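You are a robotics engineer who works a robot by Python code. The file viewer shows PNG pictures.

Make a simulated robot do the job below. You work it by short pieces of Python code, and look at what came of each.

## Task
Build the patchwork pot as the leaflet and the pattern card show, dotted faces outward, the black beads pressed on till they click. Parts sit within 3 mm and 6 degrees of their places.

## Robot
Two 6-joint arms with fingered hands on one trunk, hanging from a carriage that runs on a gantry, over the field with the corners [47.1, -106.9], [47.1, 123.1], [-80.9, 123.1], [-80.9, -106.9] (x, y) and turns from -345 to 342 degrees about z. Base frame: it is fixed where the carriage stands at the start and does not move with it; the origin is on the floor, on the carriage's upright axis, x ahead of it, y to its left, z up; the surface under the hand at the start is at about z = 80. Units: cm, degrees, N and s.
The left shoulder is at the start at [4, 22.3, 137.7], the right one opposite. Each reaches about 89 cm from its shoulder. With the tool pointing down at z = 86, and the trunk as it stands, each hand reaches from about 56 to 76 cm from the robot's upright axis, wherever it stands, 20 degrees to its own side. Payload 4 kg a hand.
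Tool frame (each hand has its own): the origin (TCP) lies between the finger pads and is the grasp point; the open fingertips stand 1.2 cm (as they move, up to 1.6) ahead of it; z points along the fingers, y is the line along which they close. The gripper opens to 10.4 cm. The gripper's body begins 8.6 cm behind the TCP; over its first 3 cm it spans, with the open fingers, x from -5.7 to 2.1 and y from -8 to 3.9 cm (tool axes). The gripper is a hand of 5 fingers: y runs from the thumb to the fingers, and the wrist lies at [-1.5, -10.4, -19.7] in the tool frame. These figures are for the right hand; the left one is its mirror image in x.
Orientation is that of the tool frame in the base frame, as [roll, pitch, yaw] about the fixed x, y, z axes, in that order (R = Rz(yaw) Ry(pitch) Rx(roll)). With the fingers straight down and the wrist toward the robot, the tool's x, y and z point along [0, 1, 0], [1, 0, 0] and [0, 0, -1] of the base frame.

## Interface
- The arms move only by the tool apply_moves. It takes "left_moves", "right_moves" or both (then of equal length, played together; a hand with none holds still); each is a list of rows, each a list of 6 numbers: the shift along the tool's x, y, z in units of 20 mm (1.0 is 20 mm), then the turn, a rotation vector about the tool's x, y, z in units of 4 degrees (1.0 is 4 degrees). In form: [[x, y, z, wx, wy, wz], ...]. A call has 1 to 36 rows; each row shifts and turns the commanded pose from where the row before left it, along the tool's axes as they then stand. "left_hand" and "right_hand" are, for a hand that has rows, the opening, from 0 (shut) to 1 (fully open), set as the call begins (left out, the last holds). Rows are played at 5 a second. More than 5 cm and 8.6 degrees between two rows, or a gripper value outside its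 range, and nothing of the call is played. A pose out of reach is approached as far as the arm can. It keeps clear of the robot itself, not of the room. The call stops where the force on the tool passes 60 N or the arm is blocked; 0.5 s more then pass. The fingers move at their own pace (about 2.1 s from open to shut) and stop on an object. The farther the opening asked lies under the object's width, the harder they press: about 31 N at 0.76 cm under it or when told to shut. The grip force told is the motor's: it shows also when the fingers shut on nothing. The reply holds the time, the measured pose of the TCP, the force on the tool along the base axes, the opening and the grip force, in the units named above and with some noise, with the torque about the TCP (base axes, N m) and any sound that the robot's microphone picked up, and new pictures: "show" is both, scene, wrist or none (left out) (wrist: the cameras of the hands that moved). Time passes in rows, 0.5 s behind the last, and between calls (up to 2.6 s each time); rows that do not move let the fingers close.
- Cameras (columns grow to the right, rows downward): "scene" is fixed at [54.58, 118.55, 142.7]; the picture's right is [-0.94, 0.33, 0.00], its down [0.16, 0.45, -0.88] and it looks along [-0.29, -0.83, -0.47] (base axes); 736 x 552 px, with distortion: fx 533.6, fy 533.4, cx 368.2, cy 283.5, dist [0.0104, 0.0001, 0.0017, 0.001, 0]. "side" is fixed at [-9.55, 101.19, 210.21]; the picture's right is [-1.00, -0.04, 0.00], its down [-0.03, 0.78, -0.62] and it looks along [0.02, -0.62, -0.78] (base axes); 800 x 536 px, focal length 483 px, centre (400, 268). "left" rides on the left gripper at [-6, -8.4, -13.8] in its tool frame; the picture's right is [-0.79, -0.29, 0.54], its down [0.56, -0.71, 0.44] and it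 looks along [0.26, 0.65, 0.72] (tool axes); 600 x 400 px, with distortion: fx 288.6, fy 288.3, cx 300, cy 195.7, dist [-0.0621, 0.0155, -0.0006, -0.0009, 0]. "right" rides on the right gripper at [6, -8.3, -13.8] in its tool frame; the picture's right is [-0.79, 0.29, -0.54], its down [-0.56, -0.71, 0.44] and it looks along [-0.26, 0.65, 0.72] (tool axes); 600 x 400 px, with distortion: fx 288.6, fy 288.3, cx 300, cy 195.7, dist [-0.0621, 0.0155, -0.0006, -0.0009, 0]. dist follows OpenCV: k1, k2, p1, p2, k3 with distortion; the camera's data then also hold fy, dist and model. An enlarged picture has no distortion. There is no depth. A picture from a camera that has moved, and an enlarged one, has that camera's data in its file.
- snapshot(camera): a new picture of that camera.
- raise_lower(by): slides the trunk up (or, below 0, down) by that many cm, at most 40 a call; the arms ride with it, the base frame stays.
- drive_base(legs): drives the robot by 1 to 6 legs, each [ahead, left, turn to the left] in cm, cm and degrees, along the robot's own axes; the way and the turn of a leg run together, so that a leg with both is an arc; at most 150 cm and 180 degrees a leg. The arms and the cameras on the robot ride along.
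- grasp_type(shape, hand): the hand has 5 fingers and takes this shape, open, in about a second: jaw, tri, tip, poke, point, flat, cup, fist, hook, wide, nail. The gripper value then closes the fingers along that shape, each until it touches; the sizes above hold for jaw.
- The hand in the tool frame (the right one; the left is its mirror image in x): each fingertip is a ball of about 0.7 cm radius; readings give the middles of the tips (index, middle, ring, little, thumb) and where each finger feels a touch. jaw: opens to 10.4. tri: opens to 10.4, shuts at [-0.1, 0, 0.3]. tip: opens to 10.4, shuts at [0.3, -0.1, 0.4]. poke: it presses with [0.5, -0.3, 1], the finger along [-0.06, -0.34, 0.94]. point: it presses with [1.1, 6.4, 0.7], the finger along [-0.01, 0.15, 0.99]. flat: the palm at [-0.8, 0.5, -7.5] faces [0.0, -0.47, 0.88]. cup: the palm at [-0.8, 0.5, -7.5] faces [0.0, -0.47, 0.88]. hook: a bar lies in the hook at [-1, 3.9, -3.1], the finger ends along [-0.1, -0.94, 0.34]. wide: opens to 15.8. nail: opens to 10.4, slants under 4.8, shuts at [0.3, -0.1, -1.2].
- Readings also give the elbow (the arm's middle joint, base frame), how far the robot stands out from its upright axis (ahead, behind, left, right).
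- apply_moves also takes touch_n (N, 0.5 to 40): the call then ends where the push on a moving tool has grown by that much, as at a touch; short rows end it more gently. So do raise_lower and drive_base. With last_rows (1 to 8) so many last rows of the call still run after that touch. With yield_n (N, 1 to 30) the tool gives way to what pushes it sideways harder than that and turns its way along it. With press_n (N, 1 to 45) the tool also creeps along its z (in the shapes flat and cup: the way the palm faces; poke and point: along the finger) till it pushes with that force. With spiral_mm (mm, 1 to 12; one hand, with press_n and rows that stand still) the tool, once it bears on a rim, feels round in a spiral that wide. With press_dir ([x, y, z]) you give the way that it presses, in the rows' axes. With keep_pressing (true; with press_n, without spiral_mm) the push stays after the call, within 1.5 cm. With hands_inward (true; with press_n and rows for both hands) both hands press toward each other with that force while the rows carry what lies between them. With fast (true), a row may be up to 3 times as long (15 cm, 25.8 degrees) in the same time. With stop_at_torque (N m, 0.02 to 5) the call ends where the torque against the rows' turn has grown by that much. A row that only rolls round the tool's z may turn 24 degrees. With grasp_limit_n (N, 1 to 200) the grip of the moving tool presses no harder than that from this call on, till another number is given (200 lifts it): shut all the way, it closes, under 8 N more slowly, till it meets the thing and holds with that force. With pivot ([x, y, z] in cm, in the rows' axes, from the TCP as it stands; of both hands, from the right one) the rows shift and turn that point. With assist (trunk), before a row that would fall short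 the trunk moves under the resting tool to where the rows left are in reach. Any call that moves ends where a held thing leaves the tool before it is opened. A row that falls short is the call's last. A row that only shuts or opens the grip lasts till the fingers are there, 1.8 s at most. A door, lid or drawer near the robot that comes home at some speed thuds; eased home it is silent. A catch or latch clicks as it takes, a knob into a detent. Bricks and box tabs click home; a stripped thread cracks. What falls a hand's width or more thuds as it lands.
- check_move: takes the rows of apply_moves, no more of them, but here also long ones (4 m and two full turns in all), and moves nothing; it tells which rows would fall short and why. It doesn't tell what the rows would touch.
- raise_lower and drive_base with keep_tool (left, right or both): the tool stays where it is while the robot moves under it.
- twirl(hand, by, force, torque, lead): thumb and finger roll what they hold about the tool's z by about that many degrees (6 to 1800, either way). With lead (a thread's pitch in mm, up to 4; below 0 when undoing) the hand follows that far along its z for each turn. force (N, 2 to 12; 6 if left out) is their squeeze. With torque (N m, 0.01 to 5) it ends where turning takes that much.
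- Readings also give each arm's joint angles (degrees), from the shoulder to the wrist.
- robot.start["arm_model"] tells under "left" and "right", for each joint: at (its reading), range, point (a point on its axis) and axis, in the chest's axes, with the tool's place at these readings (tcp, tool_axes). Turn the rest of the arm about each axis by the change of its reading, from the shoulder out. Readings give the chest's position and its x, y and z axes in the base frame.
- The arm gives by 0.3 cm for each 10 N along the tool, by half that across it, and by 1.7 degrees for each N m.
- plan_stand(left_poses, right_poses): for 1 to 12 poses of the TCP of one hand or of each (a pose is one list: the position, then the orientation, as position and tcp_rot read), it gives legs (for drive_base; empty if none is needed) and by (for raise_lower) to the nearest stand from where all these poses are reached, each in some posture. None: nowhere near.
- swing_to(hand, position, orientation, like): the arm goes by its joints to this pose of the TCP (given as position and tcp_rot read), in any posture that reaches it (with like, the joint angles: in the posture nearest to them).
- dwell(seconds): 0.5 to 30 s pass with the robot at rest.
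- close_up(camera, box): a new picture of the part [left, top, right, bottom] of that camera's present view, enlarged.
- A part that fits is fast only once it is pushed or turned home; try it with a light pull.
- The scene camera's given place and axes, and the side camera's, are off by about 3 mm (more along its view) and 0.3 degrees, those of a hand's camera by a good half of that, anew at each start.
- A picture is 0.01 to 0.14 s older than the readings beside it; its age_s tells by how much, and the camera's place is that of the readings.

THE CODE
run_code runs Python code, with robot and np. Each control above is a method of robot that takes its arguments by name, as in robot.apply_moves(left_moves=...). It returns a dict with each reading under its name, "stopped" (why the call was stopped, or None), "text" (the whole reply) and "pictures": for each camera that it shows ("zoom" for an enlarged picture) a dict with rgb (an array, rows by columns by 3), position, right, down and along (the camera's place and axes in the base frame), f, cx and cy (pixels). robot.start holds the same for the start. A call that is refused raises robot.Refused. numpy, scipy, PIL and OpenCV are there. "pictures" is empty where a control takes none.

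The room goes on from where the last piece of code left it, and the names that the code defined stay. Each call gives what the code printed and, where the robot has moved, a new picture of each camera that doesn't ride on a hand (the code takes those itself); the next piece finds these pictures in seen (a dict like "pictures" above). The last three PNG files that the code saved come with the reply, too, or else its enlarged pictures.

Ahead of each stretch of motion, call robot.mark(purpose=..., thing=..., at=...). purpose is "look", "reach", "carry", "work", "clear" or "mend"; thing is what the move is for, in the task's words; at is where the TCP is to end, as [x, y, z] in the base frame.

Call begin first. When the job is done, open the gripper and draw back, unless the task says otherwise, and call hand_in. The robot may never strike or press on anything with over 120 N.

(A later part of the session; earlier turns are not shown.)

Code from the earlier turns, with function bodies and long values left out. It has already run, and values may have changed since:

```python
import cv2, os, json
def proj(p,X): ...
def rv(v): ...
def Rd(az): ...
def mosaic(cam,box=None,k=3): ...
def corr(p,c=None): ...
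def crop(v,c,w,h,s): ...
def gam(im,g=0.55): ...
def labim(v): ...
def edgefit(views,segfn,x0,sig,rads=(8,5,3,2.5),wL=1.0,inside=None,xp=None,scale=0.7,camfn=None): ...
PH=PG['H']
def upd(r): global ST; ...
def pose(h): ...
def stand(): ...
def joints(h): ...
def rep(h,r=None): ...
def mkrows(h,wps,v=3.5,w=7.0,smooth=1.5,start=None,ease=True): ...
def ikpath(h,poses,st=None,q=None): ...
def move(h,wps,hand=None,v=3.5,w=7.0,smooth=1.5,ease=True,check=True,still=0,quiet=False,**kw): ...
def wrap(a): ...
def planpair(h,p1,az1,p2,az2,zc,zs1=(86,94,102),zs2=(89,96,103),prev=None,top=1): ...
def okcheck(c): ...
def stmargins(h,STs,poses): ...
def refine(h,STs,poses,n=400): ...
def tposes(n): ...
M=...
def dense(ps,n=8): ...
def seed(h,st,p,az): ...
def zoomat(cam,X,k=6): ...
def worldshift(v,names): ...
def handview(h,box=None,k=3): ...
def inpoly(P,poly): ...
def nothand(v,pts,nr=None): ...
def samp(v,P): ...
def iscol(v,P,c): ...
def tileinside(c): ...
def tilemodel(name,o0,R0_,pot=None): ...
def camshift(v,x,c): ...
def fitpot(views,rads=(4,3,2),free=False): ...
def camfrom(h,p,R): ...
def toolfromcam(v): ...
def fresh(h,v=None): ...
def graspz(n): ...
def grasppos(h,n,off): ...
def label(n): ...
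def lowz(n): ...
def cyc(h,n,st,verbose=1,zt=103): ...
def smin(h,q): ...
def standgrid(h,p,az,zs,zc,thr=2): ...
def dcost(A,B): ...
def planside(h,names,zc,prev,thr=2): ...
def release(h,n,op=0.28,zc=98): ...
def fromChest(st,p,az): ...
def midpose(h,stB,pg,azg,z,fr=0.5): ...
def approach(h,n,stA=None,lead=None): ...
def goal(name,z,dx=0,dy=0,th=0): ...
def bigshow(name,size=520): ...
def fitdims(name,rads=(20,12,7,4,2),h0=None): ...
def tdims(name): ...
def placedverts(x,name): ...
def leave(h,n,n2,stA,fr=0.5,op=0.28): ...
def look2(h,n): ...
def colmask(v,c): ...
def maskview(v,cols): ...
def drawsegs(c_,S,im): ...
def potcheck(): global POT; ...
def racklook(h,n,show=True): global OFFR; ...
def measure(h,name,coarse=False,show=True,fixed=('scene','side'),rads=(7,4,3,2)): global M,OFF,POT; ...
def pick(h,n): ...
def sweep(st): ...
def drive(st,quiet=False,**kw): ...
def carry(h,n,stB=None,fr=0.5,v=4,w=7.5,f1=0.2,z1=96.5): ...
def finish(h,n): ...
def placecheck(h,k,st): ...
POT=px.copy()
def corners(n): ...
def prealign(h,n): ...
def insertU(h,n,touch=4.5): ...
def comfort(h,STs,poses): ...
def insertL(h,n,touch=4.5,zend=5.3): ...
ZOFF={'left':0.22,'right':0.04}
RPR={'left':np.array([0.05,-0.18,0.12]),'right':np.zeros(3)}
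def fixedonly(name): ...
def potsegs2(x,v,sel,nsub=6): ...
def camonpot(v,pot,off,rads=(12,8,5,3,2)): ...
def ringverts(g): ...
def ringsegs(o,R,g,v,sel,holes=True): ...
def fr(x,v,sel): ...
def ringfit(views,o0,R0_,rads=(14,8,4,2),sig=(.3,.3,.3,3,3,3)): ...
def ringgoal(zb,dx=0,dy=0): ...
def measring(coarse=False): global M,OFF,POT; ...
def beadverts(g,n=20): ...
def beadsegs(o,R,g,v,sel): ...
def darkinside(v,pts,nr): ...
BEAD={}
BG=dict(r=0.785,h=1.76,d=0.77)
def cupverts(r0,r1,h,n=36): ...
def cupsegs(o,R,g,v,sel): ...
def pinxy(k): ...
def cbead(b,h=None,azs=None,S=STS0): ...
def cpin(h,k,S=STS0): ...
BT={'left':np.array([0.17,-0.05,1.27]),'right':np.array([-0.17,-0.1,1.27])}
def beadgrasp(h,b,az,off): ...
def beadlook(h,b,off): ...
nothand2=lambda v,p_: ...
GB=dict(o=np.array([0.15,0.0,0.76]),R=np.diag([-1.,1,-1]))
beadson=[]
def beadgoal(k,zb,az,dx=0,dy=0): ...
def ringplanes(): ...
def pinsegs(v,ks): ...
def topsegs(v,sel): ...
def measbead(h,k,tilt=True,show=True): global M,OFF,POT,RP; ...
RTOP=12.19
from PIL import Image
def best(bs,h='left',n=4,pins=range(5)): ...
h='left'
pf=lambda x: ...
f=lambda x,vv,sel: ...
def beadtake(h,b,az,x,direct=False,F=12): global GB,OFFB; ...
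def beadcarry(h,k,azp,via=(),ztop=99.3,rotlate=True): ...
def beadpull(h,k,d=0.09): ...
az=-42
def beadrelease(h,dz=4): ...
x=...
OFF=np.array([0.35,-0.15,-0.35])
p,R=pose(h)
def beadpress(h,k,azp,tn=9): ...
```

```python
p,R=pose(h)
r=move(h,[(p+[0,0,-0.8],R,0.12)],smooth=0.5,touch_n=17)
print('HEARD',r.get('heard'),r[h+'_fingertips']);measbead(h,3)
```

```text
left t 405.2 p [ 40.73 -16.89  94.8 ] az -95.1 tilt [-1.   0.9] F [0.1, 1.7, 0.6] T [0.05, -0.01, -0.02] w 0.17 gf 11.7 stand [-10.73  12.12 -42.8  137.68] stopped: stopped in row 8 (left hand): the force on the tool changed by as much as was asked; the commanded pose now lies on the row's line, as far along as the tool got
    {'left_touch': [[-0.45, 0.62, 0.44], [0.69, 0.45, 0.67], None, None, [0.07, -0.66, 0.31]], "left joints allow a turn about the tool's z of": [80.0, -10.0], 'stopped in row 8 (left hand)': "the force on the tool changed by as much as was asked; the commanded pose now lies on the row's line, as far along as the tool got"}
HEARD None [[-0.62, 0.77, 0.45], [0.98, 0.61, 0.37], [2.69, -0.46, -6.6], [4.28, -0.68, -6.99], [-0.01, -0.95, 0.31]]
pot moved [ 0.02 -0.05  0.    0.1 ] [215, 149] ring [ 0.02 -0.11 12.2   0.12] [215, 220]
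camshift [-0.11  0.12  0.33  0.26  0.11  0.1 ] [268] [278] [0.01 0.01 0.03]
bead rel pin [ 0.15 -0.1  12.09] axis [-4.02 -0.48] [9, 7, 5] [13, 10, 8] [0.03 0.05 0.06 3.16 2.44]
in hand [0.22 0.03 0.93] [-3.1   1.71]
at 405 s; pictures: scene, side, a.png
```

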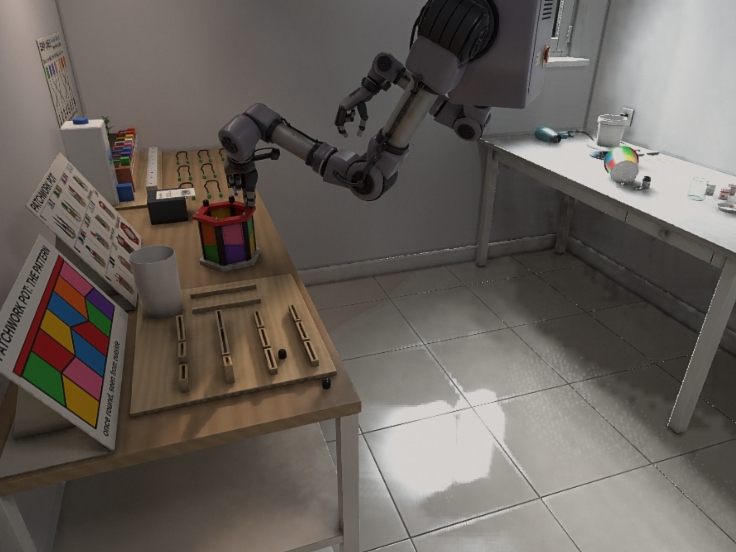

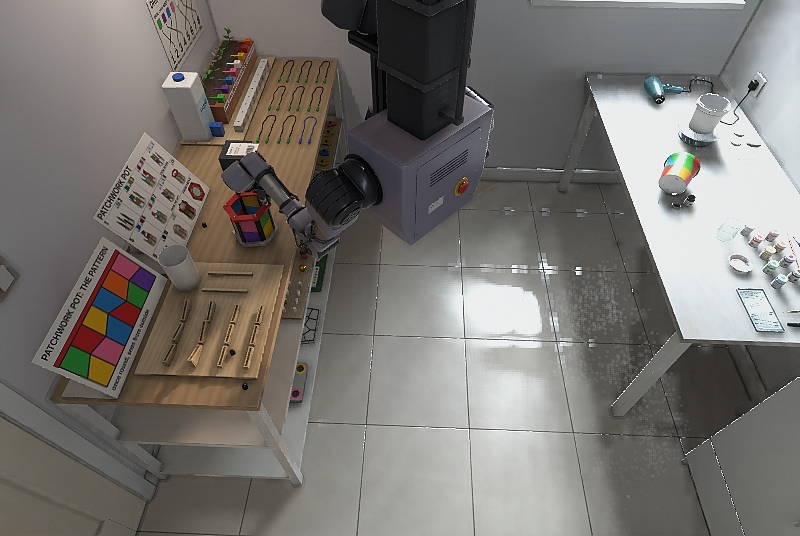

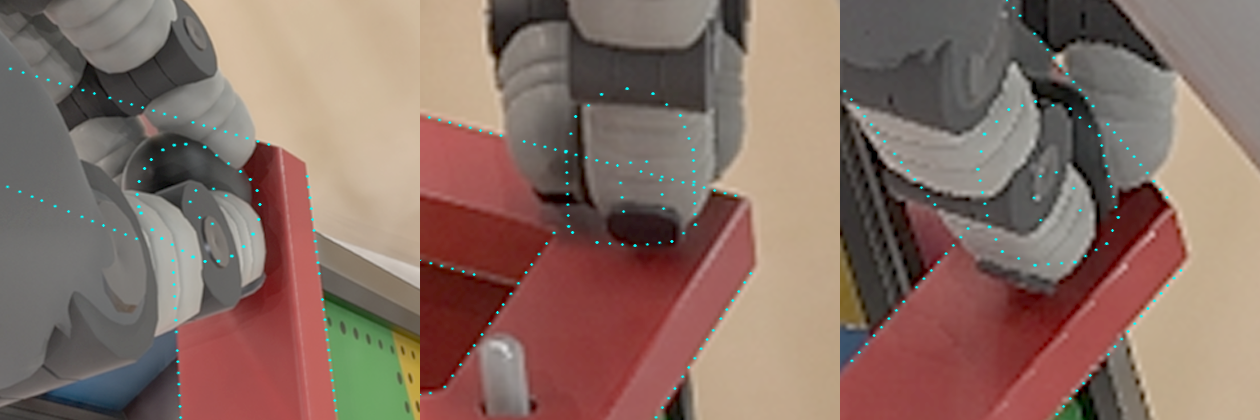

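```python
hc,fv=M['hc'],M['fv'];pin=np.r_[pinxy(3),POT[2]]
pf=lambda x:(pin+x[:3],rv(np.radians([x[3],x[4],0])))
f=lambda x,vv,sel:beadsegs(*pf(x),BG,vv,sel)
for z0 in(12.3,12.5,12.7):
    x,inf=edgefit([hc]+fv,f,np.array([0,0,z0,0,0.]),[.1,.1,.2,4,4],rads=(10,6,4,2),inside=darkinside);print(x,inf['inl'],inf['n'])
ims=[]
for v in [hc]+fv:
    cen=pin+[0,0,12.8];w=v['f']*5/np.linalg.norm(v['position']-cen);c_=crop(v,proj(v,cen)[0],w,w,520/w)
    ims.append(drawsegs(c_,f(x,v,None)[0],cv2.resize(gam(c_['rgb'],.55),(520,520))))
Image.fromarray(np.hstack(ims)).save('a.png')
print(r['text'])
```

```text
[ 0.08  0.01 12.61  1.89 -4.39] [25, 3, 14] [29, 11, 16]
[ 0.07  0.04 12.67  0.9  -4.67] [22, 7, 14] [29, 13, 15]
[ 0.06  0.05 12.69  0.86 -4.92] [23, 7, 15] [29, 11, 15]
time_s: 405.2
left_position: [40.73, -16.89, 94.8]
left_tcp_rot: [179.0, -0.9, -5.1]
left_force: [0.1, 1.7, 0.6]
left_wrist_torque: [0.05, -0.01, -0.02]
left_grip_width: 0.17
left_gripper_force: 11.7
left_shape: tri
left_fingertips: [[-0.62, 0.77, 0.45], [0.98, 0.61, 0.37], [2.69, -0.46, -6.6], [4.28, -0.68, -6.99], [-0.01, -0.95, 0.31]]
left_touch: [[-0.45, 0.62, 0.44], [0.69, 0.45, 0.67], -, -, [0.07, -0.66, 0.31]]
left_joint angles: [24.6, -7.2, 0.0, 88.2, 21.5, -87.0, -47.1]
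left_elbow: [16.42, 10.99, 107.86]
right_position: [3.42, -46.09, 103.88]
right_tcp_rot: [-180.0, 0.1, 82.3]
right_force: [0.1, 0.7, 0.6]
right_wrist_torque: [0.0, 0.0, 0.02]
right_grip_width: 2.84
right_gripper_force: 0.0
right_shape: tri
right_fingertips: [[0.74, 2.2, 0.45], [-0.97, 2.13, 0.42], [-2.59, -0.72, -5.5], [-4.12, -0.98, -6.24], [0.07, -2.21, 0.3]]
right_joint angles: [12.9, 30.5, 0.0, 115.2, 48.6, -88.7, -16.5]
right_elbow: [-27.72, -26.54, 109.46]
left joints allow a turn about the tool's z of: [80.0, -10.0]
trunk travel left (down, up): [-55.0, 25.0]
robot x, y, heading: [-10.76, 12.08, -42.8]
stands out: [63.6, 9.4, 28.5, 47.0]
chest position: [-10.73, 12.12, 137.68]
chest axes: [[0.7334, -0.6798, -0.0001], [0.6798, 0.7334, 0.0001], [0.0, -0.0002, 1.0]]
stopped in row 8 (left hand): the force on the tool changed by as much as was asked; the commanded pose now lies on the row's line, as far along as the tool got
at 405 s; pictures: a.png
```

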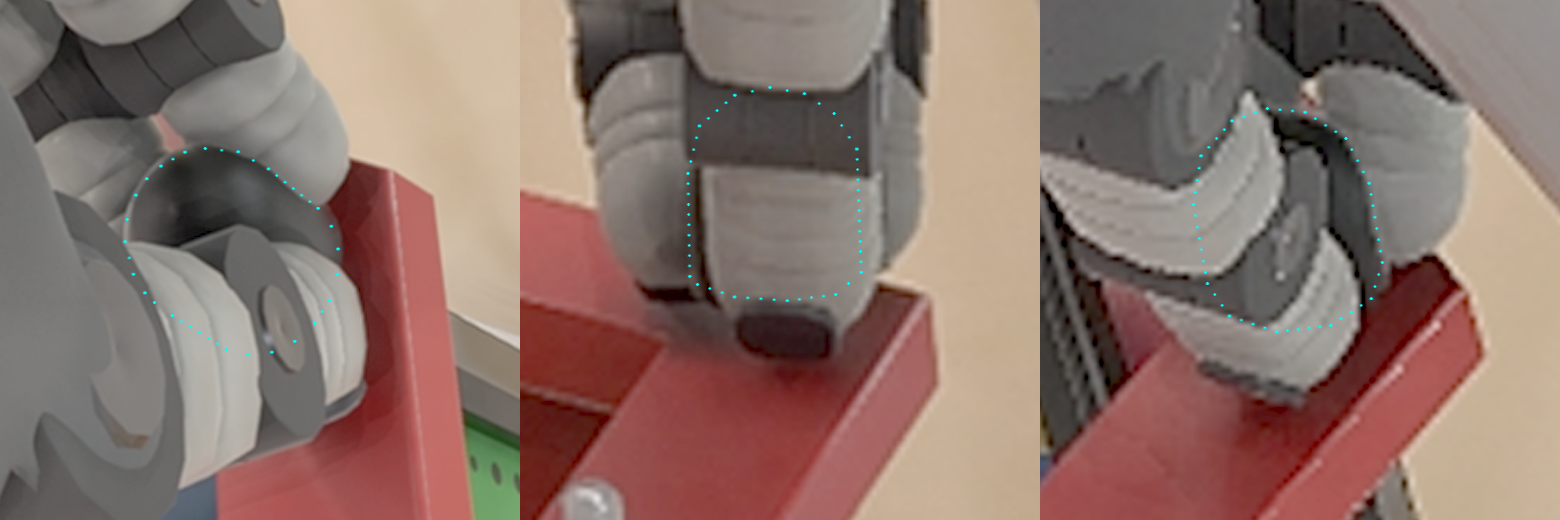

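```python
p,R=pose(h)
robot.mark(purpose='mend',thing='black bead',at=[float(a) for a in p+[0,0,2.2]])
r=upd(robot.apply_moves(left_moves=[[0.]*6]*2,left_hand=0.22));print(r[h+'_grip_width'],r.get(h+'_touch'))
pc=np.r_[pinxy(3),0]+OFF-Rd(-95)@[0.15,0.03,0];pc[2]=p[2]+2.2
move(h,[(p+[0,0,1.2],R,.8),(pc,Rd(-95),.8)],smooth=.8)
def beadsee(h,k,z0=12.3,cs=True):
    global OFF
    hv=mosaic(h,[240,130,480,400] if h=='left' else [120,130,360,400],3);p,R=fresh(h,hv);hv=corr(hv);labim(hv)
    fv=[corr(zoomat(c,POT[:3]+[0,0,9],5 if c=='scene' else 6)) for c in('scene','side')]
    c=POT[:3]+[0,0,PH];x0=np.r_[-OFF[:2],ZOFF[h],RPR[h]]
    cx,inf=edgefit([hv],lambda x,vv,sel:topsegs(vv,sel),x0,[.3,.3,.15,.25,.25,.3],rads=(16,10,6,3,2),wL=.6,inside=nothand,camfn=lambda x,vv:camshift(vv,x,c))
    hc=camshift(hv,cx,c);print('camshift',cx,inf['inl'],inf['n']);OFF=-cx[:3]
    pin=np.r_[pinxy(k),POT[2]];pf=lambda x:(pin+x[:3],rv(np.radians([x[3],x[4],0])));f=lambda x,vv,sel:beadsegs(*pf(x),BG,vv,sel)
    x,inf=edgefit([hc]+fv,f,np.array([0,0,z0,0,0.]),[.1,.1,.2,4,4],rads=(10,6,4,2),inside=darkinside);print('bead',x,inf['inl'],inf['n'],'in tool',R.T@(pf(x)[0]+OFF-p))
    ims=[]
    for v in [hc]+fv:
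        cen=pin+[0,0,13.3];w=v['f']*6/np.linalg.norm(v['position']-cen);c_=crop(v,proj(v,cen)[0],w,w,460/w)
        ims.append(drawsegs(c_,f(x,v,None)[0],cv2.resize(gam(c_['rgb'],.55),(460,460))))
    Image.fromarray(np.hstack(ims)).save('a.png');return x
x=beadsee(h,3)
```

```text
2.27 [None, None, None, None, [-0.34, -2.33, 1.18]]
left t 408.3 p [ 40.57 -16.79  96.71] az -95.1 tilt [0.1 0.3] F [0.2, 0.0, -0.4] T [-0.01, -0.02, -0.01] w 2.23 gf 0.1 stand [-10.73  12.11 -42.8  137.7 ] stopped: None
    {"left joints allow a turn about the tool's z of": [90.0, -10.0]}
camshift [-0.29 -0.07  0.24  0.27  0.03  0.12] [267] [279]
bead [ 0.03 -0.09 12.37  1.21  2.18] [35, 30, 19] [36, 31, 20] in tool [0.22 0.12 2.58]
at 408 s; pictures: scene, side, a.png
```

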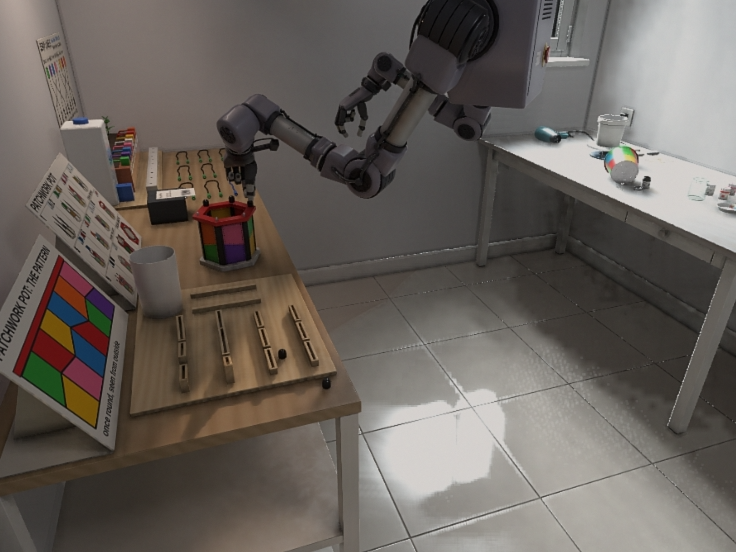

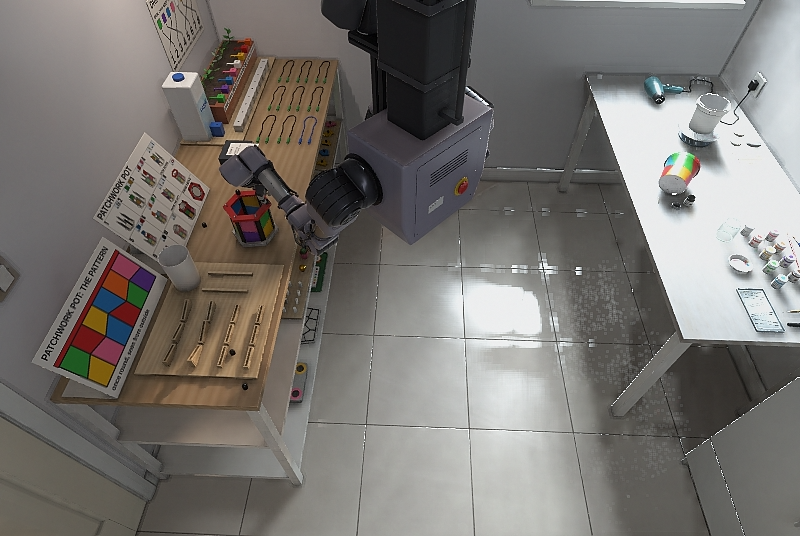

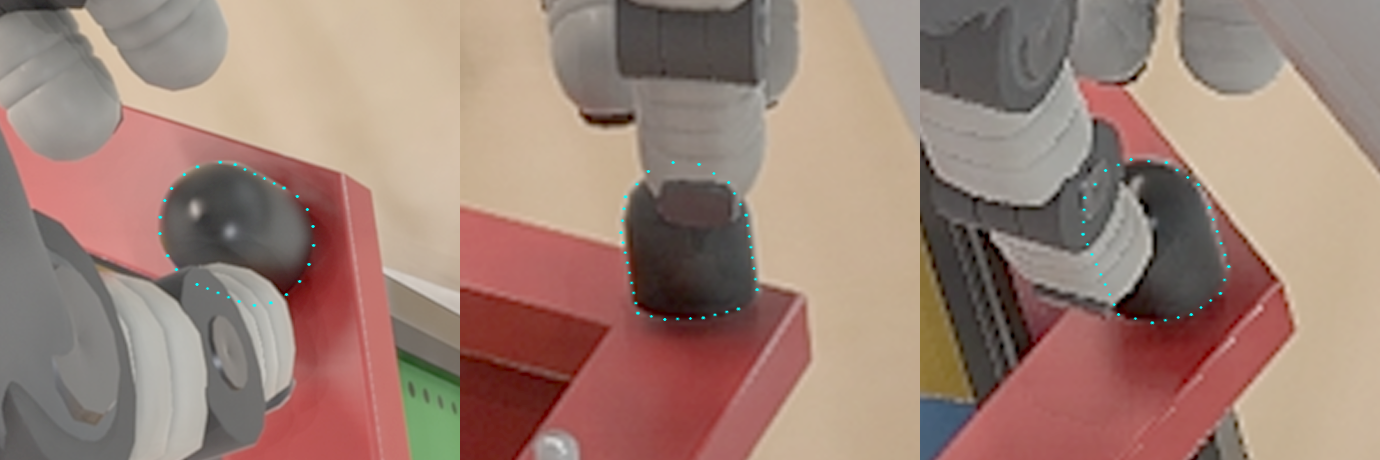

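```python
def beadheights(ks,fv=None):
    fv=fv or [corr(zoomat(c,POT[:3]+[0,0,11],6)) for c in('scene','side')];out={}
    for k in ks:
        pin=np.r_[pinxy(k),POT[2]];pf=lambda x:(pin+x[:3],rv(np.radians([x[3],x[4],0])));f=lambda x,vv,sel:beadsegs(*pf(x),BG,vv,sel)
        x,inf=edgefit(fv,f,np.array([0,0,12.25,0,0.]),[.08,.08,.2,2,2],rads=(6,4,2),inside=darkinside);print(k,x,inf['inl'],inf['n']);out[k]=x
    return out
beadheights([3,4,5])
p,R=pose(h)
robot.mark(purpose='work',thing='black bead',at=[float(a) for a in p-[0,0,.6]])
r=upd(robot.apply_moves(left_moves=[[0.]*6]*3,left_hand=0.0,grasp_limit_n=30));print(r[h+'_fingertips'],r.get(h+'_touch'),r[h+'_force'])
p,R=fresh(h)
r=move(h,[(p+R@[0.03,0.05,0]-[0,0,.3],R,0.15),(p+R@[0.03,0.05,0]-[0,0,1.5],R,0.13)],smooth=0.5,touch_n=16)
print('HEARD',r.get('heard'),r[h+'_fingertips']);x=beadsee(h,3)
```

```text
3 [ 0.    0.02 12.19 -0.63 -0.13] [31, 8] [39, 15]
4 [ 0.01  0.01 12.28 -0.35  0.02] [44, 2] [44, 2]
5 [ 0.03 -0.01 12.26 -0.17 -0.2 ] [45, 35] [45, 35]
[[-0.6, 0.35, 0.35], [1.03, -0.01, 0.04], [2.54, -0.73, -6.03], [4.25, -0.96, -6.53], [0.11, -0.08, 0.13]] None [-0.4, -0.2, 0.7]
left t 413.1 p [ 40.69 -16.92  96.27] az -95.0 tilt [-0.1  0.3] F [-0.7, 1.3, 3.3] T [0.01, 0.02, 0.01] w 0.0 gf 15.7 stand [-10.73  12.1  -42.8  137.69] stopped: stopped in row 13 (left hand): the force on the tool changed by as much as was asked; the commanded pose now lies on the row's line, as far along as the tool got
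    {"left joints allow a turn about the tool's z of": [90.0, -20.0], 'heard': 'snap', 'stopped in row 13 (left hand)': "the force on the tool changed by as much as was asked; the commanded pose now lies on the row's line, as far along as the tool got"}
HEARD snap [[-0.61, 0.21, 0.35], [0.99, 0.15, 0.15], [2.71, -0.59, -6.11], [4.22, -0.95, -6.49], [0.08, -0.39, 0.22]]
camshift [-0.23 -0.01  0.28  0.22  0.09  0.05] [269] [278]
bead [ 0.04 -0.06 12.26 -0.38 -0.88] [40, 32, 19] [44, 36, 21] in tool [ 0.15 -0.03  2.12]
at 413 s; pictures: scene, side, a.png
```

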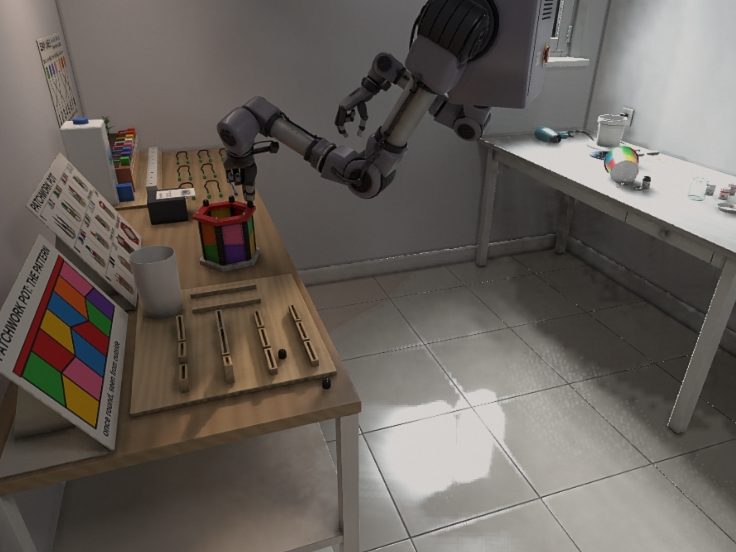

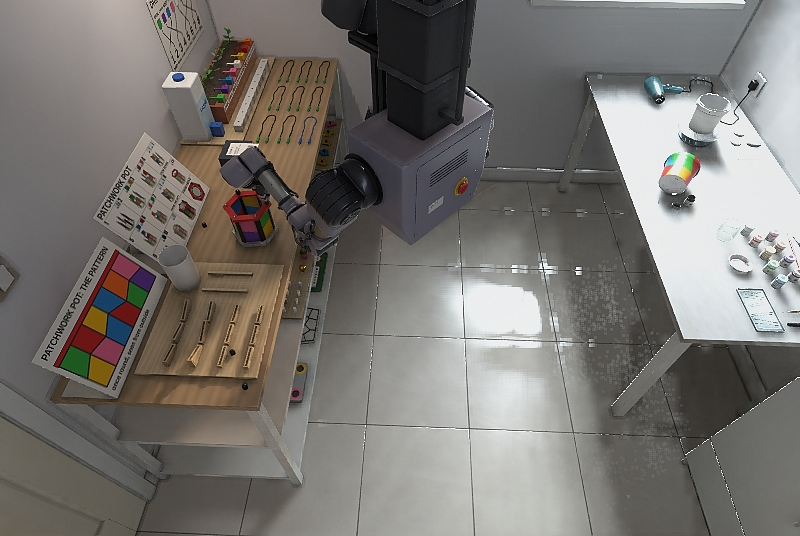

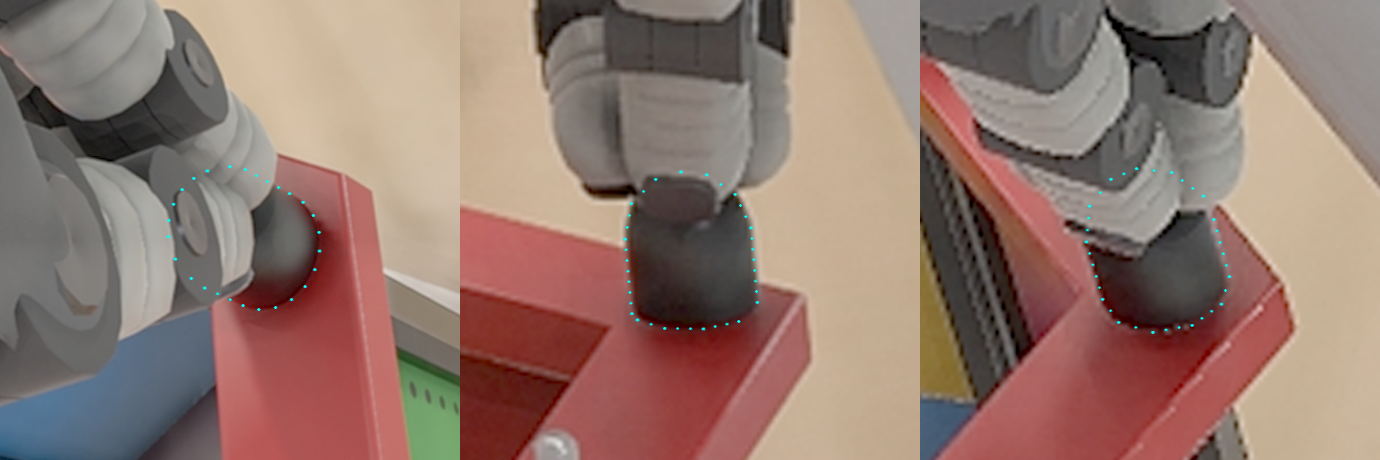

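```python
beadson.append(3)
G=np.array([[x,y,t,137.8] for x in np.arange(-26,-8,1.) for y in np.arange(-2,22,1.) for t in np.arange(-40,-14,1.)])
c3=comfort('left',G,[((*BEAD['b3'][:2],z),-102) for z in(82.3,86,90)]);p2=cpin('left',2,S=G);p1=cpin('left',1,S=G)
m=np.minimum(c3,p2);ii=np.argsort(-m)[:8]
for i in ii:print(G[i],c3[i],p2[i],p1[i])
m=np.minimum(c3,p1);ii=np.argsort(-m)[:5]
for i in ii:print(G[i],c3[i],p2[i],p1[i])
G=np.array([[x,y,t,137.8] for x in np.arange(-30,-6,1.) for y in np.arange(-22,12,1.) for t in np.arange(-30,4,1.)])
c4=np.max([comfort('left',G,[((*BEAD['b4'][:2],z),a) for z in(81.4,86,90)]) for a in(-20,-10,0,10,20)],0);p2=cpin('left',2,S=G);p1=cpin('left',1,S=G)
for pp in(p1,p2):
    m=np.minimum(c4,pp);ii=np.argsort(-m)[:6]
    for i in ii:print('b4',G[i],c4[i],p2[i],p1[i])
```

```text
[-18.   14.  -34.  137.8] 9.476781104235757 8.662664472087723 7.2347407107259505
[-18.   15.  -35.  137.8] 8.662630786593699 8.995580101599986 7.468992586032808
[-19.   14.  -34.  137.8] 8.38550019514151 8.6683883023739 6.684884873235465
[-18.   13.  -33.  137.8] 9.376913897265666 8.34190903711279 7.042938823044845
[-18.   12.  -33.  137.8] 8.109977910013644 9.08827938290316 7.921706655368295
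[-18.   12.  -32.  137.8] 8.785552369838497 8.03709873557527 6.871776252465287
[-19.   14.  -35.  137.8] 7.925665694518333 10.189862926608717 8.496872612269874
[-18.   15.  -34.  137.8] 10.849326888698206 7.909621242876704 6.542905288550439
[-15.    7.  -27.  137.8] 8.530261293719477 4.115053366468582 8.567028669461564
[-14.    6.  -26.  137.8] 9.048942395665376 3.0867316216275977 8.529268751988576
[-14.    7.  -27.  137.8] 8.128502515835887 3.2616324367292924 8.731701424283884
[-14.    9.  -28.  137.8] 8.831493852608055 3.5974295434533783 8.058321197352493
[-15.    8.  -28.  137.8] 9.105666226008314 4.484758953211811 8.05764319878166
b4 [-16.  -11.  -11.  137.8] 9.41286798696834 3.763984622938284 9.22614774860537
b4 [-16.  -12.  -10.  137.8] 9.129012108928787 3.868540021493254 9.23081870333392
b4 [-17.  -11.  -12.  137.8] 9.046767156112953 5.318178978694547 9.85636605730024
b4 [-16.  -10.  -12.  137.8] 9.032236740997131 3.6751216106779014 9.235780732993542
b4 [-17.  -10.  -13.  137.8] 8.87713147534295 5.3060327312910385 10.048274976015618
b4 [-16.  -12.  -11.  137.8] 8.832466037798866 4.5544987605234 10.197826923585618
b4 [-23.   -4.  -19.  137.8] 10.155829084521391 10.067671626543497 4.437842471638484
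b4 [-23.   -3.  -20.  137.8] 10.026997731276134 10.501879664155846 4.675413814323831
b4 [-23.   -2.  -20.  137.8] 10.362488999886054 9.76866480827722 2.6711489651803193
b4 [-22.   -5.  -18.  137.8] 9.956415621098563 9.744225081372145 7.008978384120705
b4 [-22.   -4.  -19.  137.8] 9.660459584979648 10.038483522217943 7.261402964583071
b4 [-23.   -5.  -18.  137.8] 9.605746844423644 9.65277910487081 4.1629129419869955
at 413 s; pictures: none, as the robot has not moved
```

```python
BT['left']=np.array([0.02,0.0,0.92]);BT['right']=np.array([-0.02,0.0,0.92])
stB=[-15,8,-28];az=-102;OFFB=np.array([.2,0,-.25]);pg=beadgrasp(h,'b3',az,OFFB);Rg=Rd(az)
p,R=pose(h)
(pm,am),(pm2,am2)=midpose(h,stB,pg,az,100.5,0.3);print(pm,am,pm2,am2)
sB=np.r_[stB,137.7]
for q,a in[(pm2,am2),((44,15,99),-98),((43,28,94),-101),((42.9,33.5,89),-102)]:print(q,comfort('left',sB[None],[(q,a)]))
print(comfort('left',stand()[None],[(pm,am)]))
azs=np.arange(-110,-10,10)
print(dict(zip(azs.tolist(),np.round([comfort('left',sB[None],[((*pinxy(1),z),a) for z in(95,100)])[0] for a in azs],1).tolist())))
```

```text
[ 44.16  -5.07 100.5 ] -101.51513496669469 [ 42.46   5.43 100.5 ] -86.71513496669469
[ 42.46   5.43 100.5 ] [5.32]
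(44, 15, 99) [8.41]
(43, 28, 94) [10.94]
(42.9, 33.5, 89) [10.74]
[5.3]
{-110: -8.2, -100: 1.9, -90: 7.4, -80: 8.1, -70: 7.5, -60: 5.8, -50: 3.5, -40: 1.1, -30: -1.1, -20: -3.1}
at 413 s; pictures: none, as the robot has not moved
```

```python
robot.mark(purpose='clear',thing='black bead',at=[float(a) for a in p+[0,0,3]])
move(h,[(p+[0,0,2.5],R,1.5),(pm,Rd(-99))],hand=0.28)
robot.mark(purpose='reach',thing='black bead',at=[float(a) for a in pg])
drive(stB)
move(h,[((43.5,17,99),Rd(-97)),((42.8,30,94),Rd(-101.5)),(pg+[-.1,0,7],Rg,2.8),(pg+[0,0,4.8],Rg,2.0),(pg+[0,0,3.2],Rg,1.2)])
x,im=beadlook(h,'b3',OFFB)
v=zoomat('scene',BEAD['b3']+[0,0,3],6);v2=zoomat('side',BEAD['b3']+[0,0,3],6)
Image.fromarray(np.hstack([im,cv2.resize(gam(v['rgb'],.7),(586,440)),cv2.resize(gam(v2['rgb'],.7),(656,440))])).save('a.png')
```

```text
left t 415.2 p [ 44.    -5.07 100.73] az -99.0 tilt [ 0.  -0.4] F [0.6, -1.2, 0.5] T [-0.01, -0.02, 0.0] w 2.84 gf 0.1 stand [-10.74  12.1  -42.8  137.7 ] stopped: None
    {"left joints allow a turn about the tool's z of": [30.0, -70.0]}
drive -> [-15.03   8.04 -27.7  137.76] None 416.7
left t 420.1 p [42.97 34.1  85.22] az -102.0 tilt [0.  0.1] F [-0.1, -0.4, 0.5] T [0.01, 0.01, 0.0] w 2.84 gf 0.0 stand [-15.03   8.01 -27.7  137.76] stopped: None
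    {"left joints allow a turn about the tool's z of": [50.0, -220.0]}
bead offset [ 0.28  0.1  -0.2 ] [71] [71] in tool [-0.06 -0.02  3.89]
at 420 s; pictures: scene, side, a.png
```

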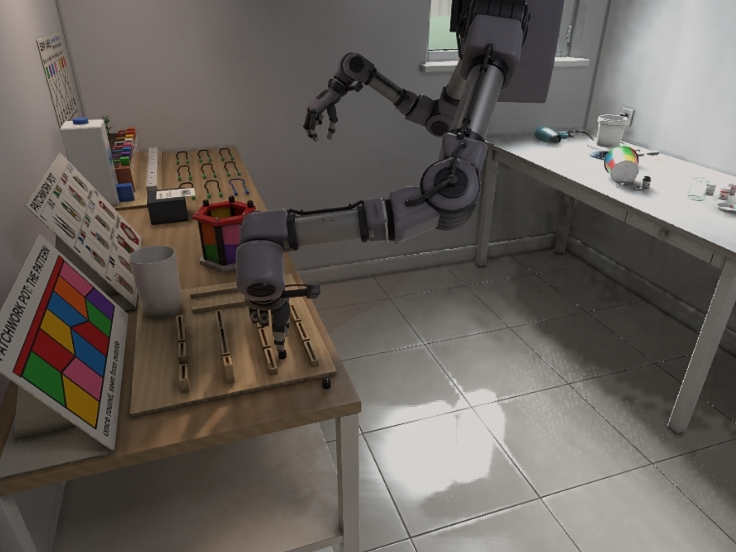

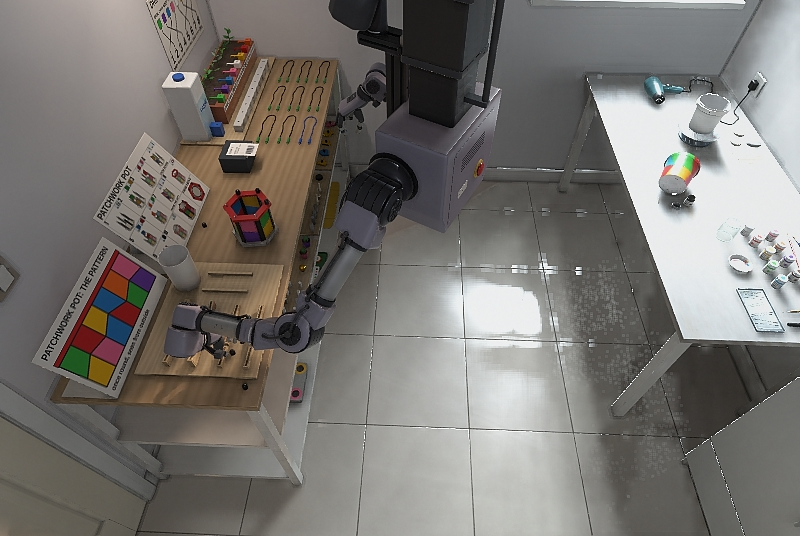

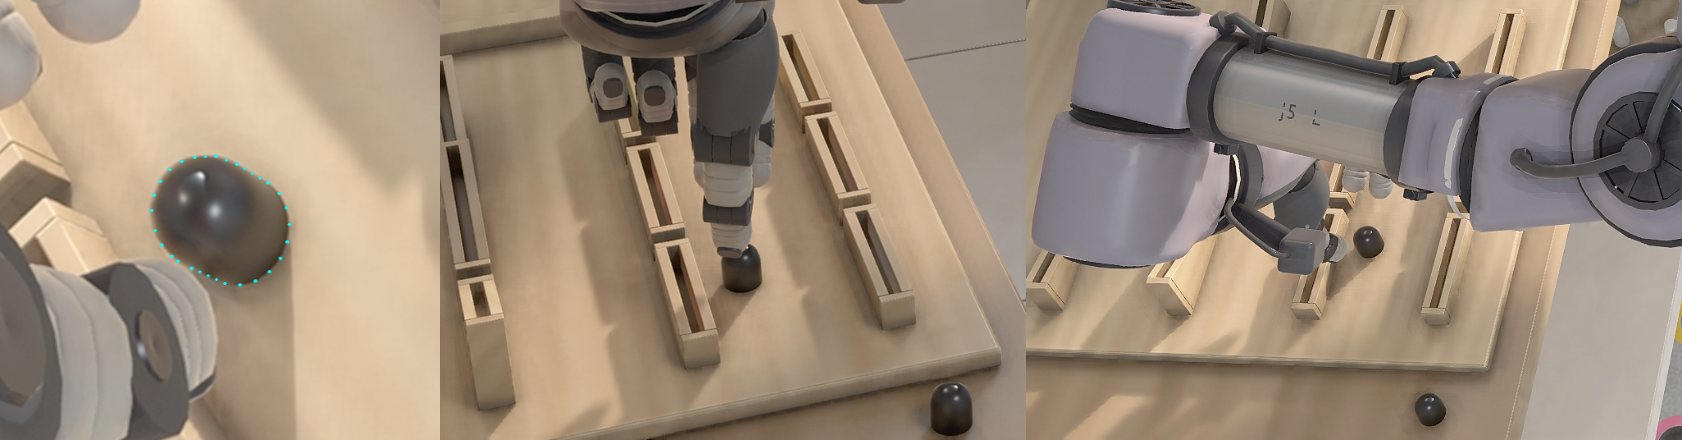

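```python
beadtake(h,'b3',az,x)
```

```text
[42.85, 34.08, 82.3] [0.2, -0.2, -0.2] None
left t 423.6 p [42.85 34.06 82.3 ] az -102.0 tilt [0.  0.1] F [0.2, -0.2, -0.8] T [0.0, 0.01, -0.03] w 0.71 gf 12.0 stand [-15.04   8.01 -27.7  137.76] stopped: None
    {'left_mean force': [-0.07, 0.05, 0.22], 'left_touch': [[-0.29, 0.5, 0.21], [0.73, 0.6, 0.38], None, None, [0.08, -0.82, 0.19]], 'right_mean force': [-0.04, -0.06, 0.15], "left joints allow a turn about the tool's z of": [70.0, -260.0]}
[[-0.56, 0.83, 0.41], [1.03, 0.94, 0.41], [2.6, -0.67, -6.14], [4.23, -0.93, -6.74], [0.0, -1.25, 0.31]]
at 424 s; pictures: scene, side, a.png
```

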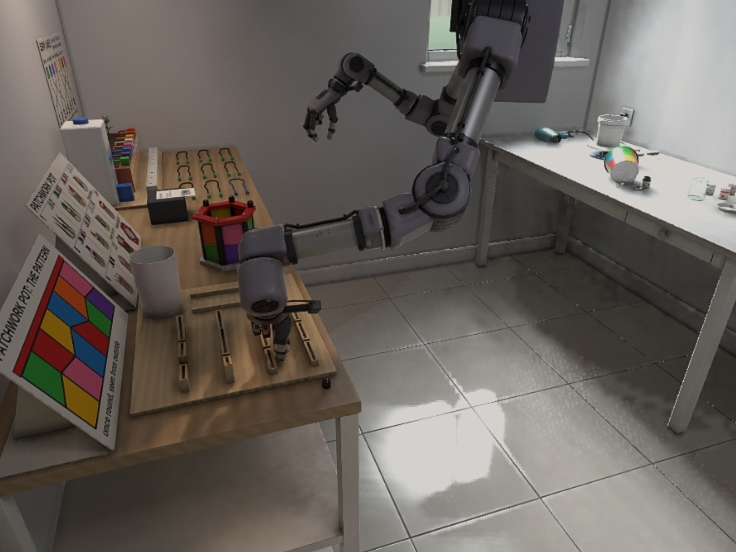

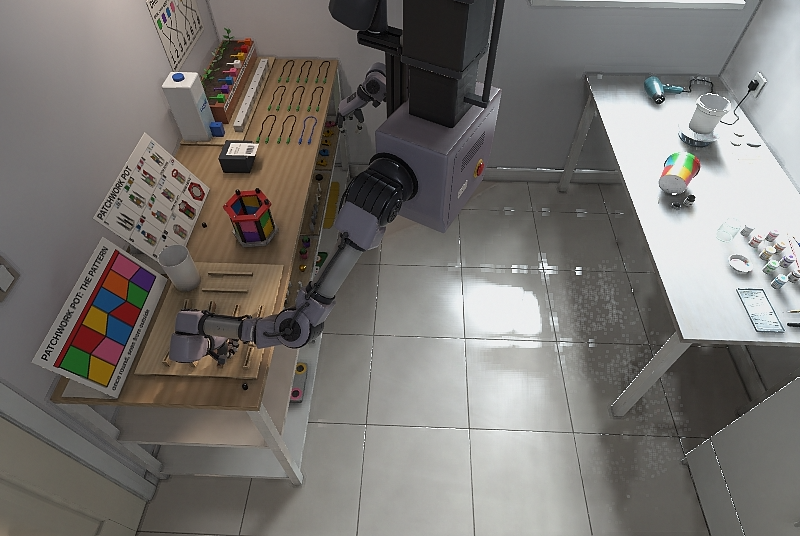

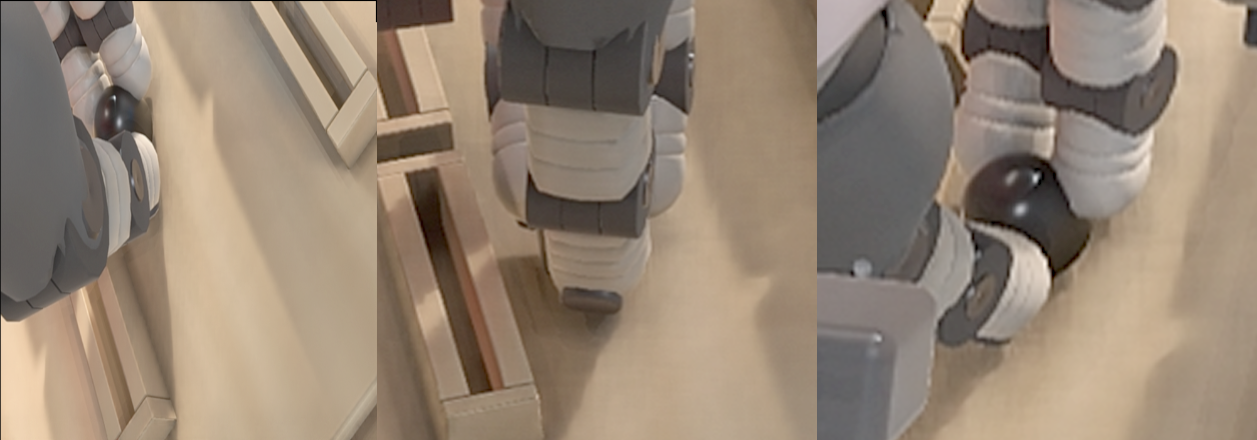

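```python
GB['o']=np.array([0.2,-0.1,0.9]);OFF=np.array([0.28,0.0,-0.3])
p,R=pose(h)
r=beadcarry(h,1,-80,via=[(np.r_[p[:2],87],R),((44,26,94),Rd(-98)),((47.5,5,99),Rd(-87))])
```

```text
left t 428.2 p [50.12 -9.59 96.1 ] az -80.1 tilt [-0.1 -0.6] F [0.3, 0.6, -0.2] T [-0.01, 0.0, -0.01] w 0.69 gf 12.3 stand [-15.03   8.01 -27.7  137.76] stopped: None
    {'left_touch': [[-0.34, 0.5, 0.29], [0.69, 0.55, 0.56], None, None, [0.03, -0.88, 0.23]], "left joints allow a turn about the tool's z of": [30.0, -60.0]}
pot moved [ 0.03 -0.1   0.    0.14] [229, 121] ring [ 0.01 -0.1  12.2   0.1 ] [199, 118]
camshift [-0.11 -0.05  0.23  0.19  0.11  0.08] [415] [425] [0.   0.01 0.01]
bead rel pin [ 0.45 -0.02 13.46] axis [2.38 2.72] [33, 14, 10] [37, 19, 11] [0.02 0.02 0.03 2.11 1.48]
in hand [ 0.22 -0.06  0.77] [ 2.33 -2.24]
at 428 s; pictures: scene, side, a.png
```

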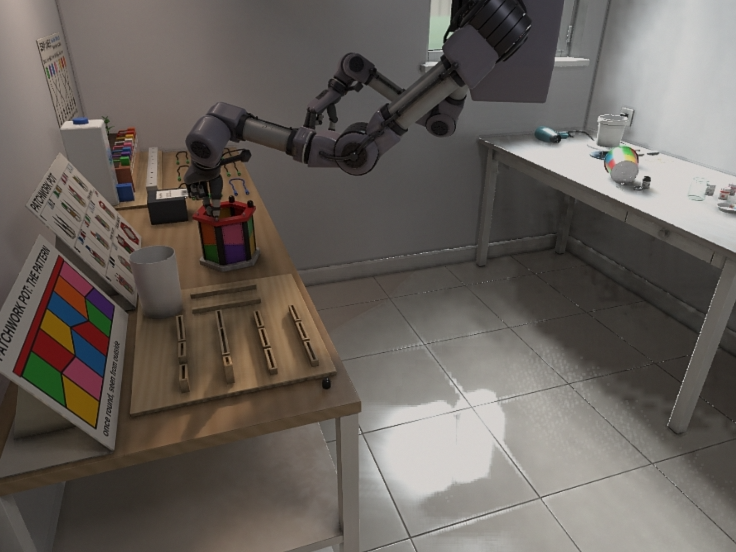

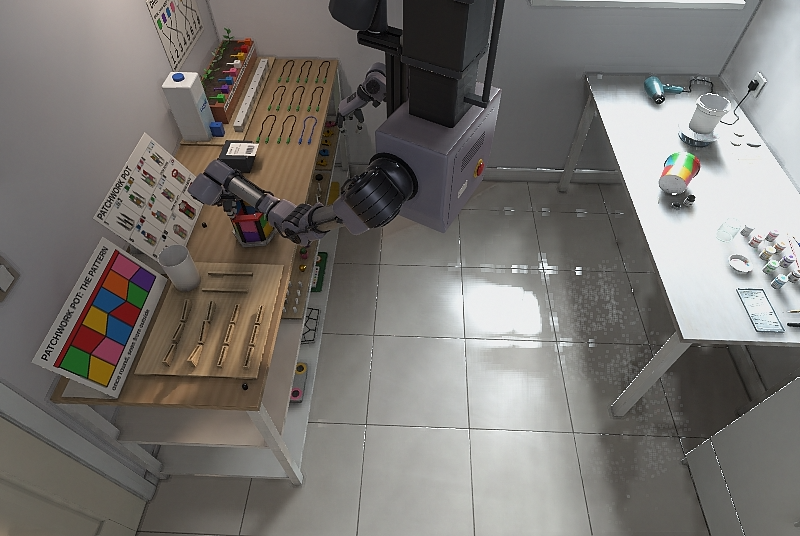

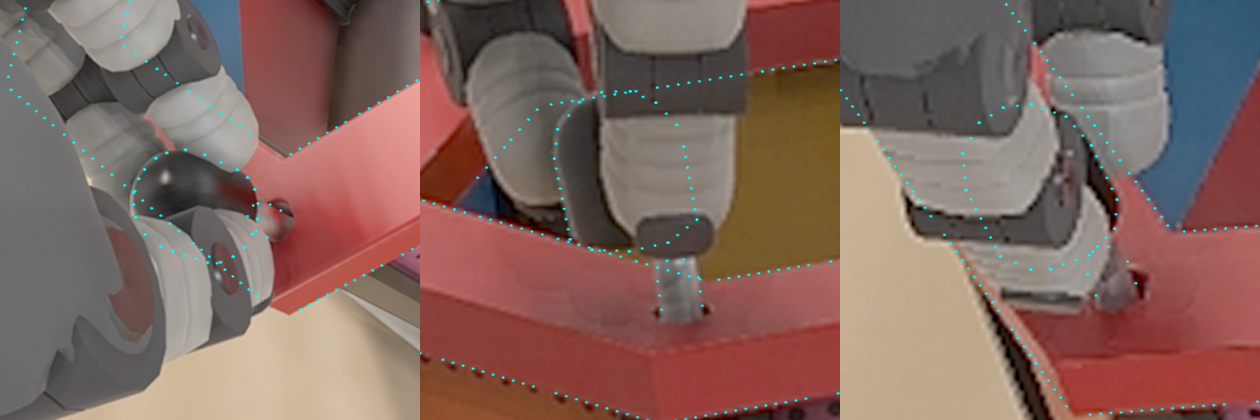

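```python
def shrinktilt(f=0.5):
    ax=GB['R'][:,2];w=np.cross(ax,[0,0,-1.]);Rw=rv(w*f)
    GB['o']=GB['o']+GB['R']@[0,0,.7]-Rw@GB['R']@[0,0,.7];GB['R']=Rw@GB['R']
POT=POT+np.array([.025,-.045,0,.08]+[0]*(len(POT)-4))
shrinktilt()
move(h,[(*beadgoal(1,13.3,-80),0.2)],w=1.5,smooth=0.7)
measbead(h,1)
```

```text
left t 429.3 p [49.81 -9.64 95.93] az -79.9 tilt [1.1 1. ] F [0.3, -0.1, -0.5] T [-0.01, 0.02, 0.02] w 0.69 gf 12.1 stand [-15.04   8.01 -27.7  137.76] stopped: None
    {'left_touch': [[-0.3, 0.55, 0.25], [0.73, 0.57, 0.54], None, None, [0.09, -0.73, 0.23]], "left joints allow a turn about the tool's z of": [30.0, -50.0]}
pot moved [ 0.   -0.05  0.    0.04] [226, 127] ring [-0.01 -0.06 12.2  -0.01] [193, 129]
camshift [-0.18 -0.03  0.28 -0.04 -0.13  0.16] [412] [414] [0.   0.01 0.01]
bead rel pin [ 0.04  0.   13.3 ] axis [1.61 1.47] [32, 18, 6] [37, 18, 8] [0.02 0.02 0.03 1.72 1.53]
in hand [ 0.18 -0.1   0.75] [ 2.83 -2.39]
at 429 s; pictures: scene, side, a.png
```

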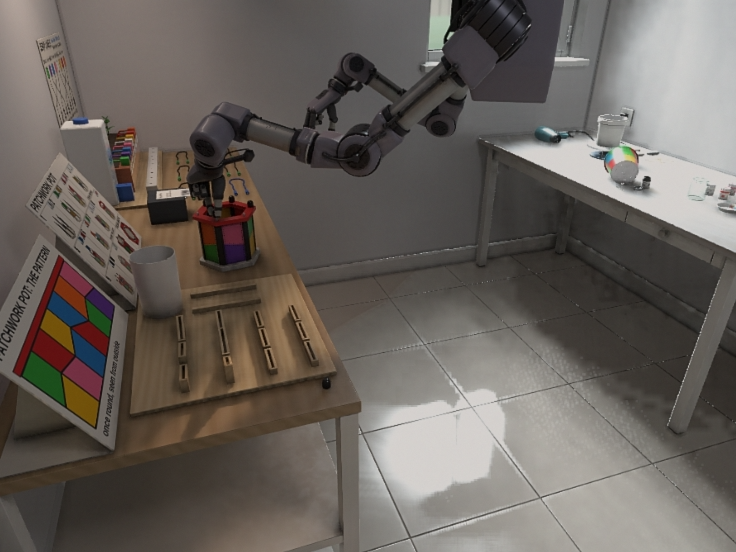

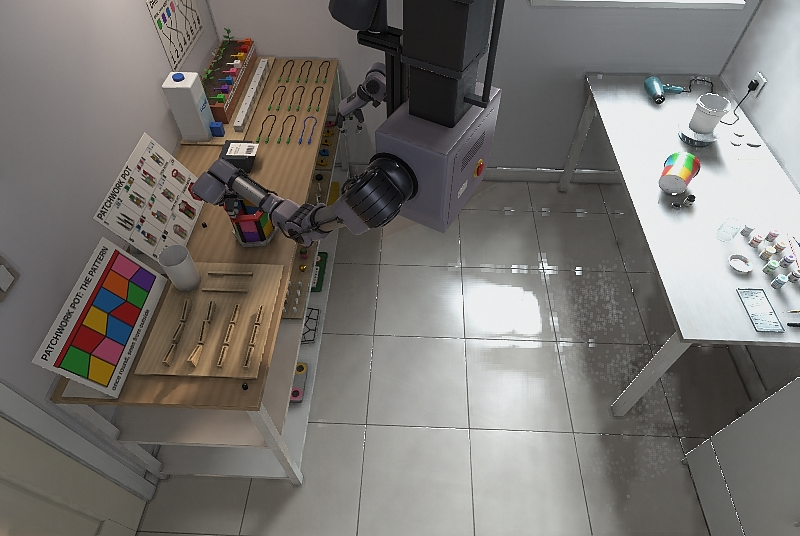

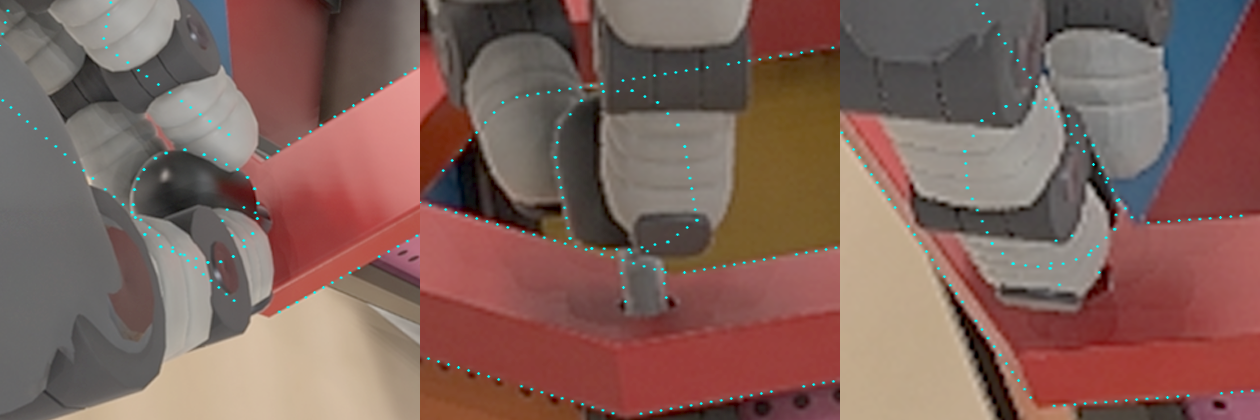

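```python
shrinktilt(0.4)
def beadpress(h,k,azp,tn=10,first=None):
    robot.mark(purpose='work',thing='black bead',at=[float(a) for a in beadgoal(k,RTOP,azp)[0]])
    r=move(h,([(*beadgoal(k,first,azp),0.25)] if first else [])+[(*beadgoal(k,12.95,azp),0.2),(*beadgoal(k,RTOP-0.4,azp),0.14)],w=1.5,smooth=0.7,touch_n=tn)
    print('HEARD',r.get('heard'),r[h+'_fingertips']);measbead(h,k);return r
r=beadpress(h,1,-80)
```

```text
left t 432.5 p [49.63 -9.63 94.75] az -79.9 tilt [1.2 1.7] F [-1.3, 0.1, 1.6] T [-0.06, 0.0, -0.02] w 0.68 gf 11.7 stand [-15.04   8.02 -27.7  137.75] stopped: stopped in row 12 (left hand): the force on the tool changed by as much as was asked; the commanded pose now lies on the row's line, as far along as the tool got
    {'left_touch': [[-0.55, 0.54, 0.47], [0.73, 0.62, 0.56], None, None, [-0.06, -0.82, 0.26]], "left joints allow a turn about the tool's z of": [30.0, -50.0], 'heard': 'snap', 'stopped in row 12 (left hand)': "the force on the tool changed by as much as was asked; the commanded pose now lies on the row's line, as far along as the tool got"}
HEARD snap [[-0.62, 0.76, 0.42], [1.03, 0.94, 0.41], [2.75, -0.49, -6.64], [4.33, -0.68, -7.15], [0.08, -1.21, 0.29]]
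pot moved [ 0.01 -0.04  0.   -0.04] [216, 125] ring [-0.   -0.06 12.2  -0.04] [184, 128]
camshift [-0.26 -0.02  0.17 -0.    0.06  0.23] [389] [397] [0.   0.01 0.01]
bead rel pin [ 0.07  0.01 12.17] axis [ 1.16 -1.31] [33, 7, 3] [38, 14, 4] [0.03 0.03 0.05 1.79 1.66]
in hand [ 0.22 -0.15  0.8 ] [2.59 0.21]
at 433 s; pictures: scene, side, a.png
```

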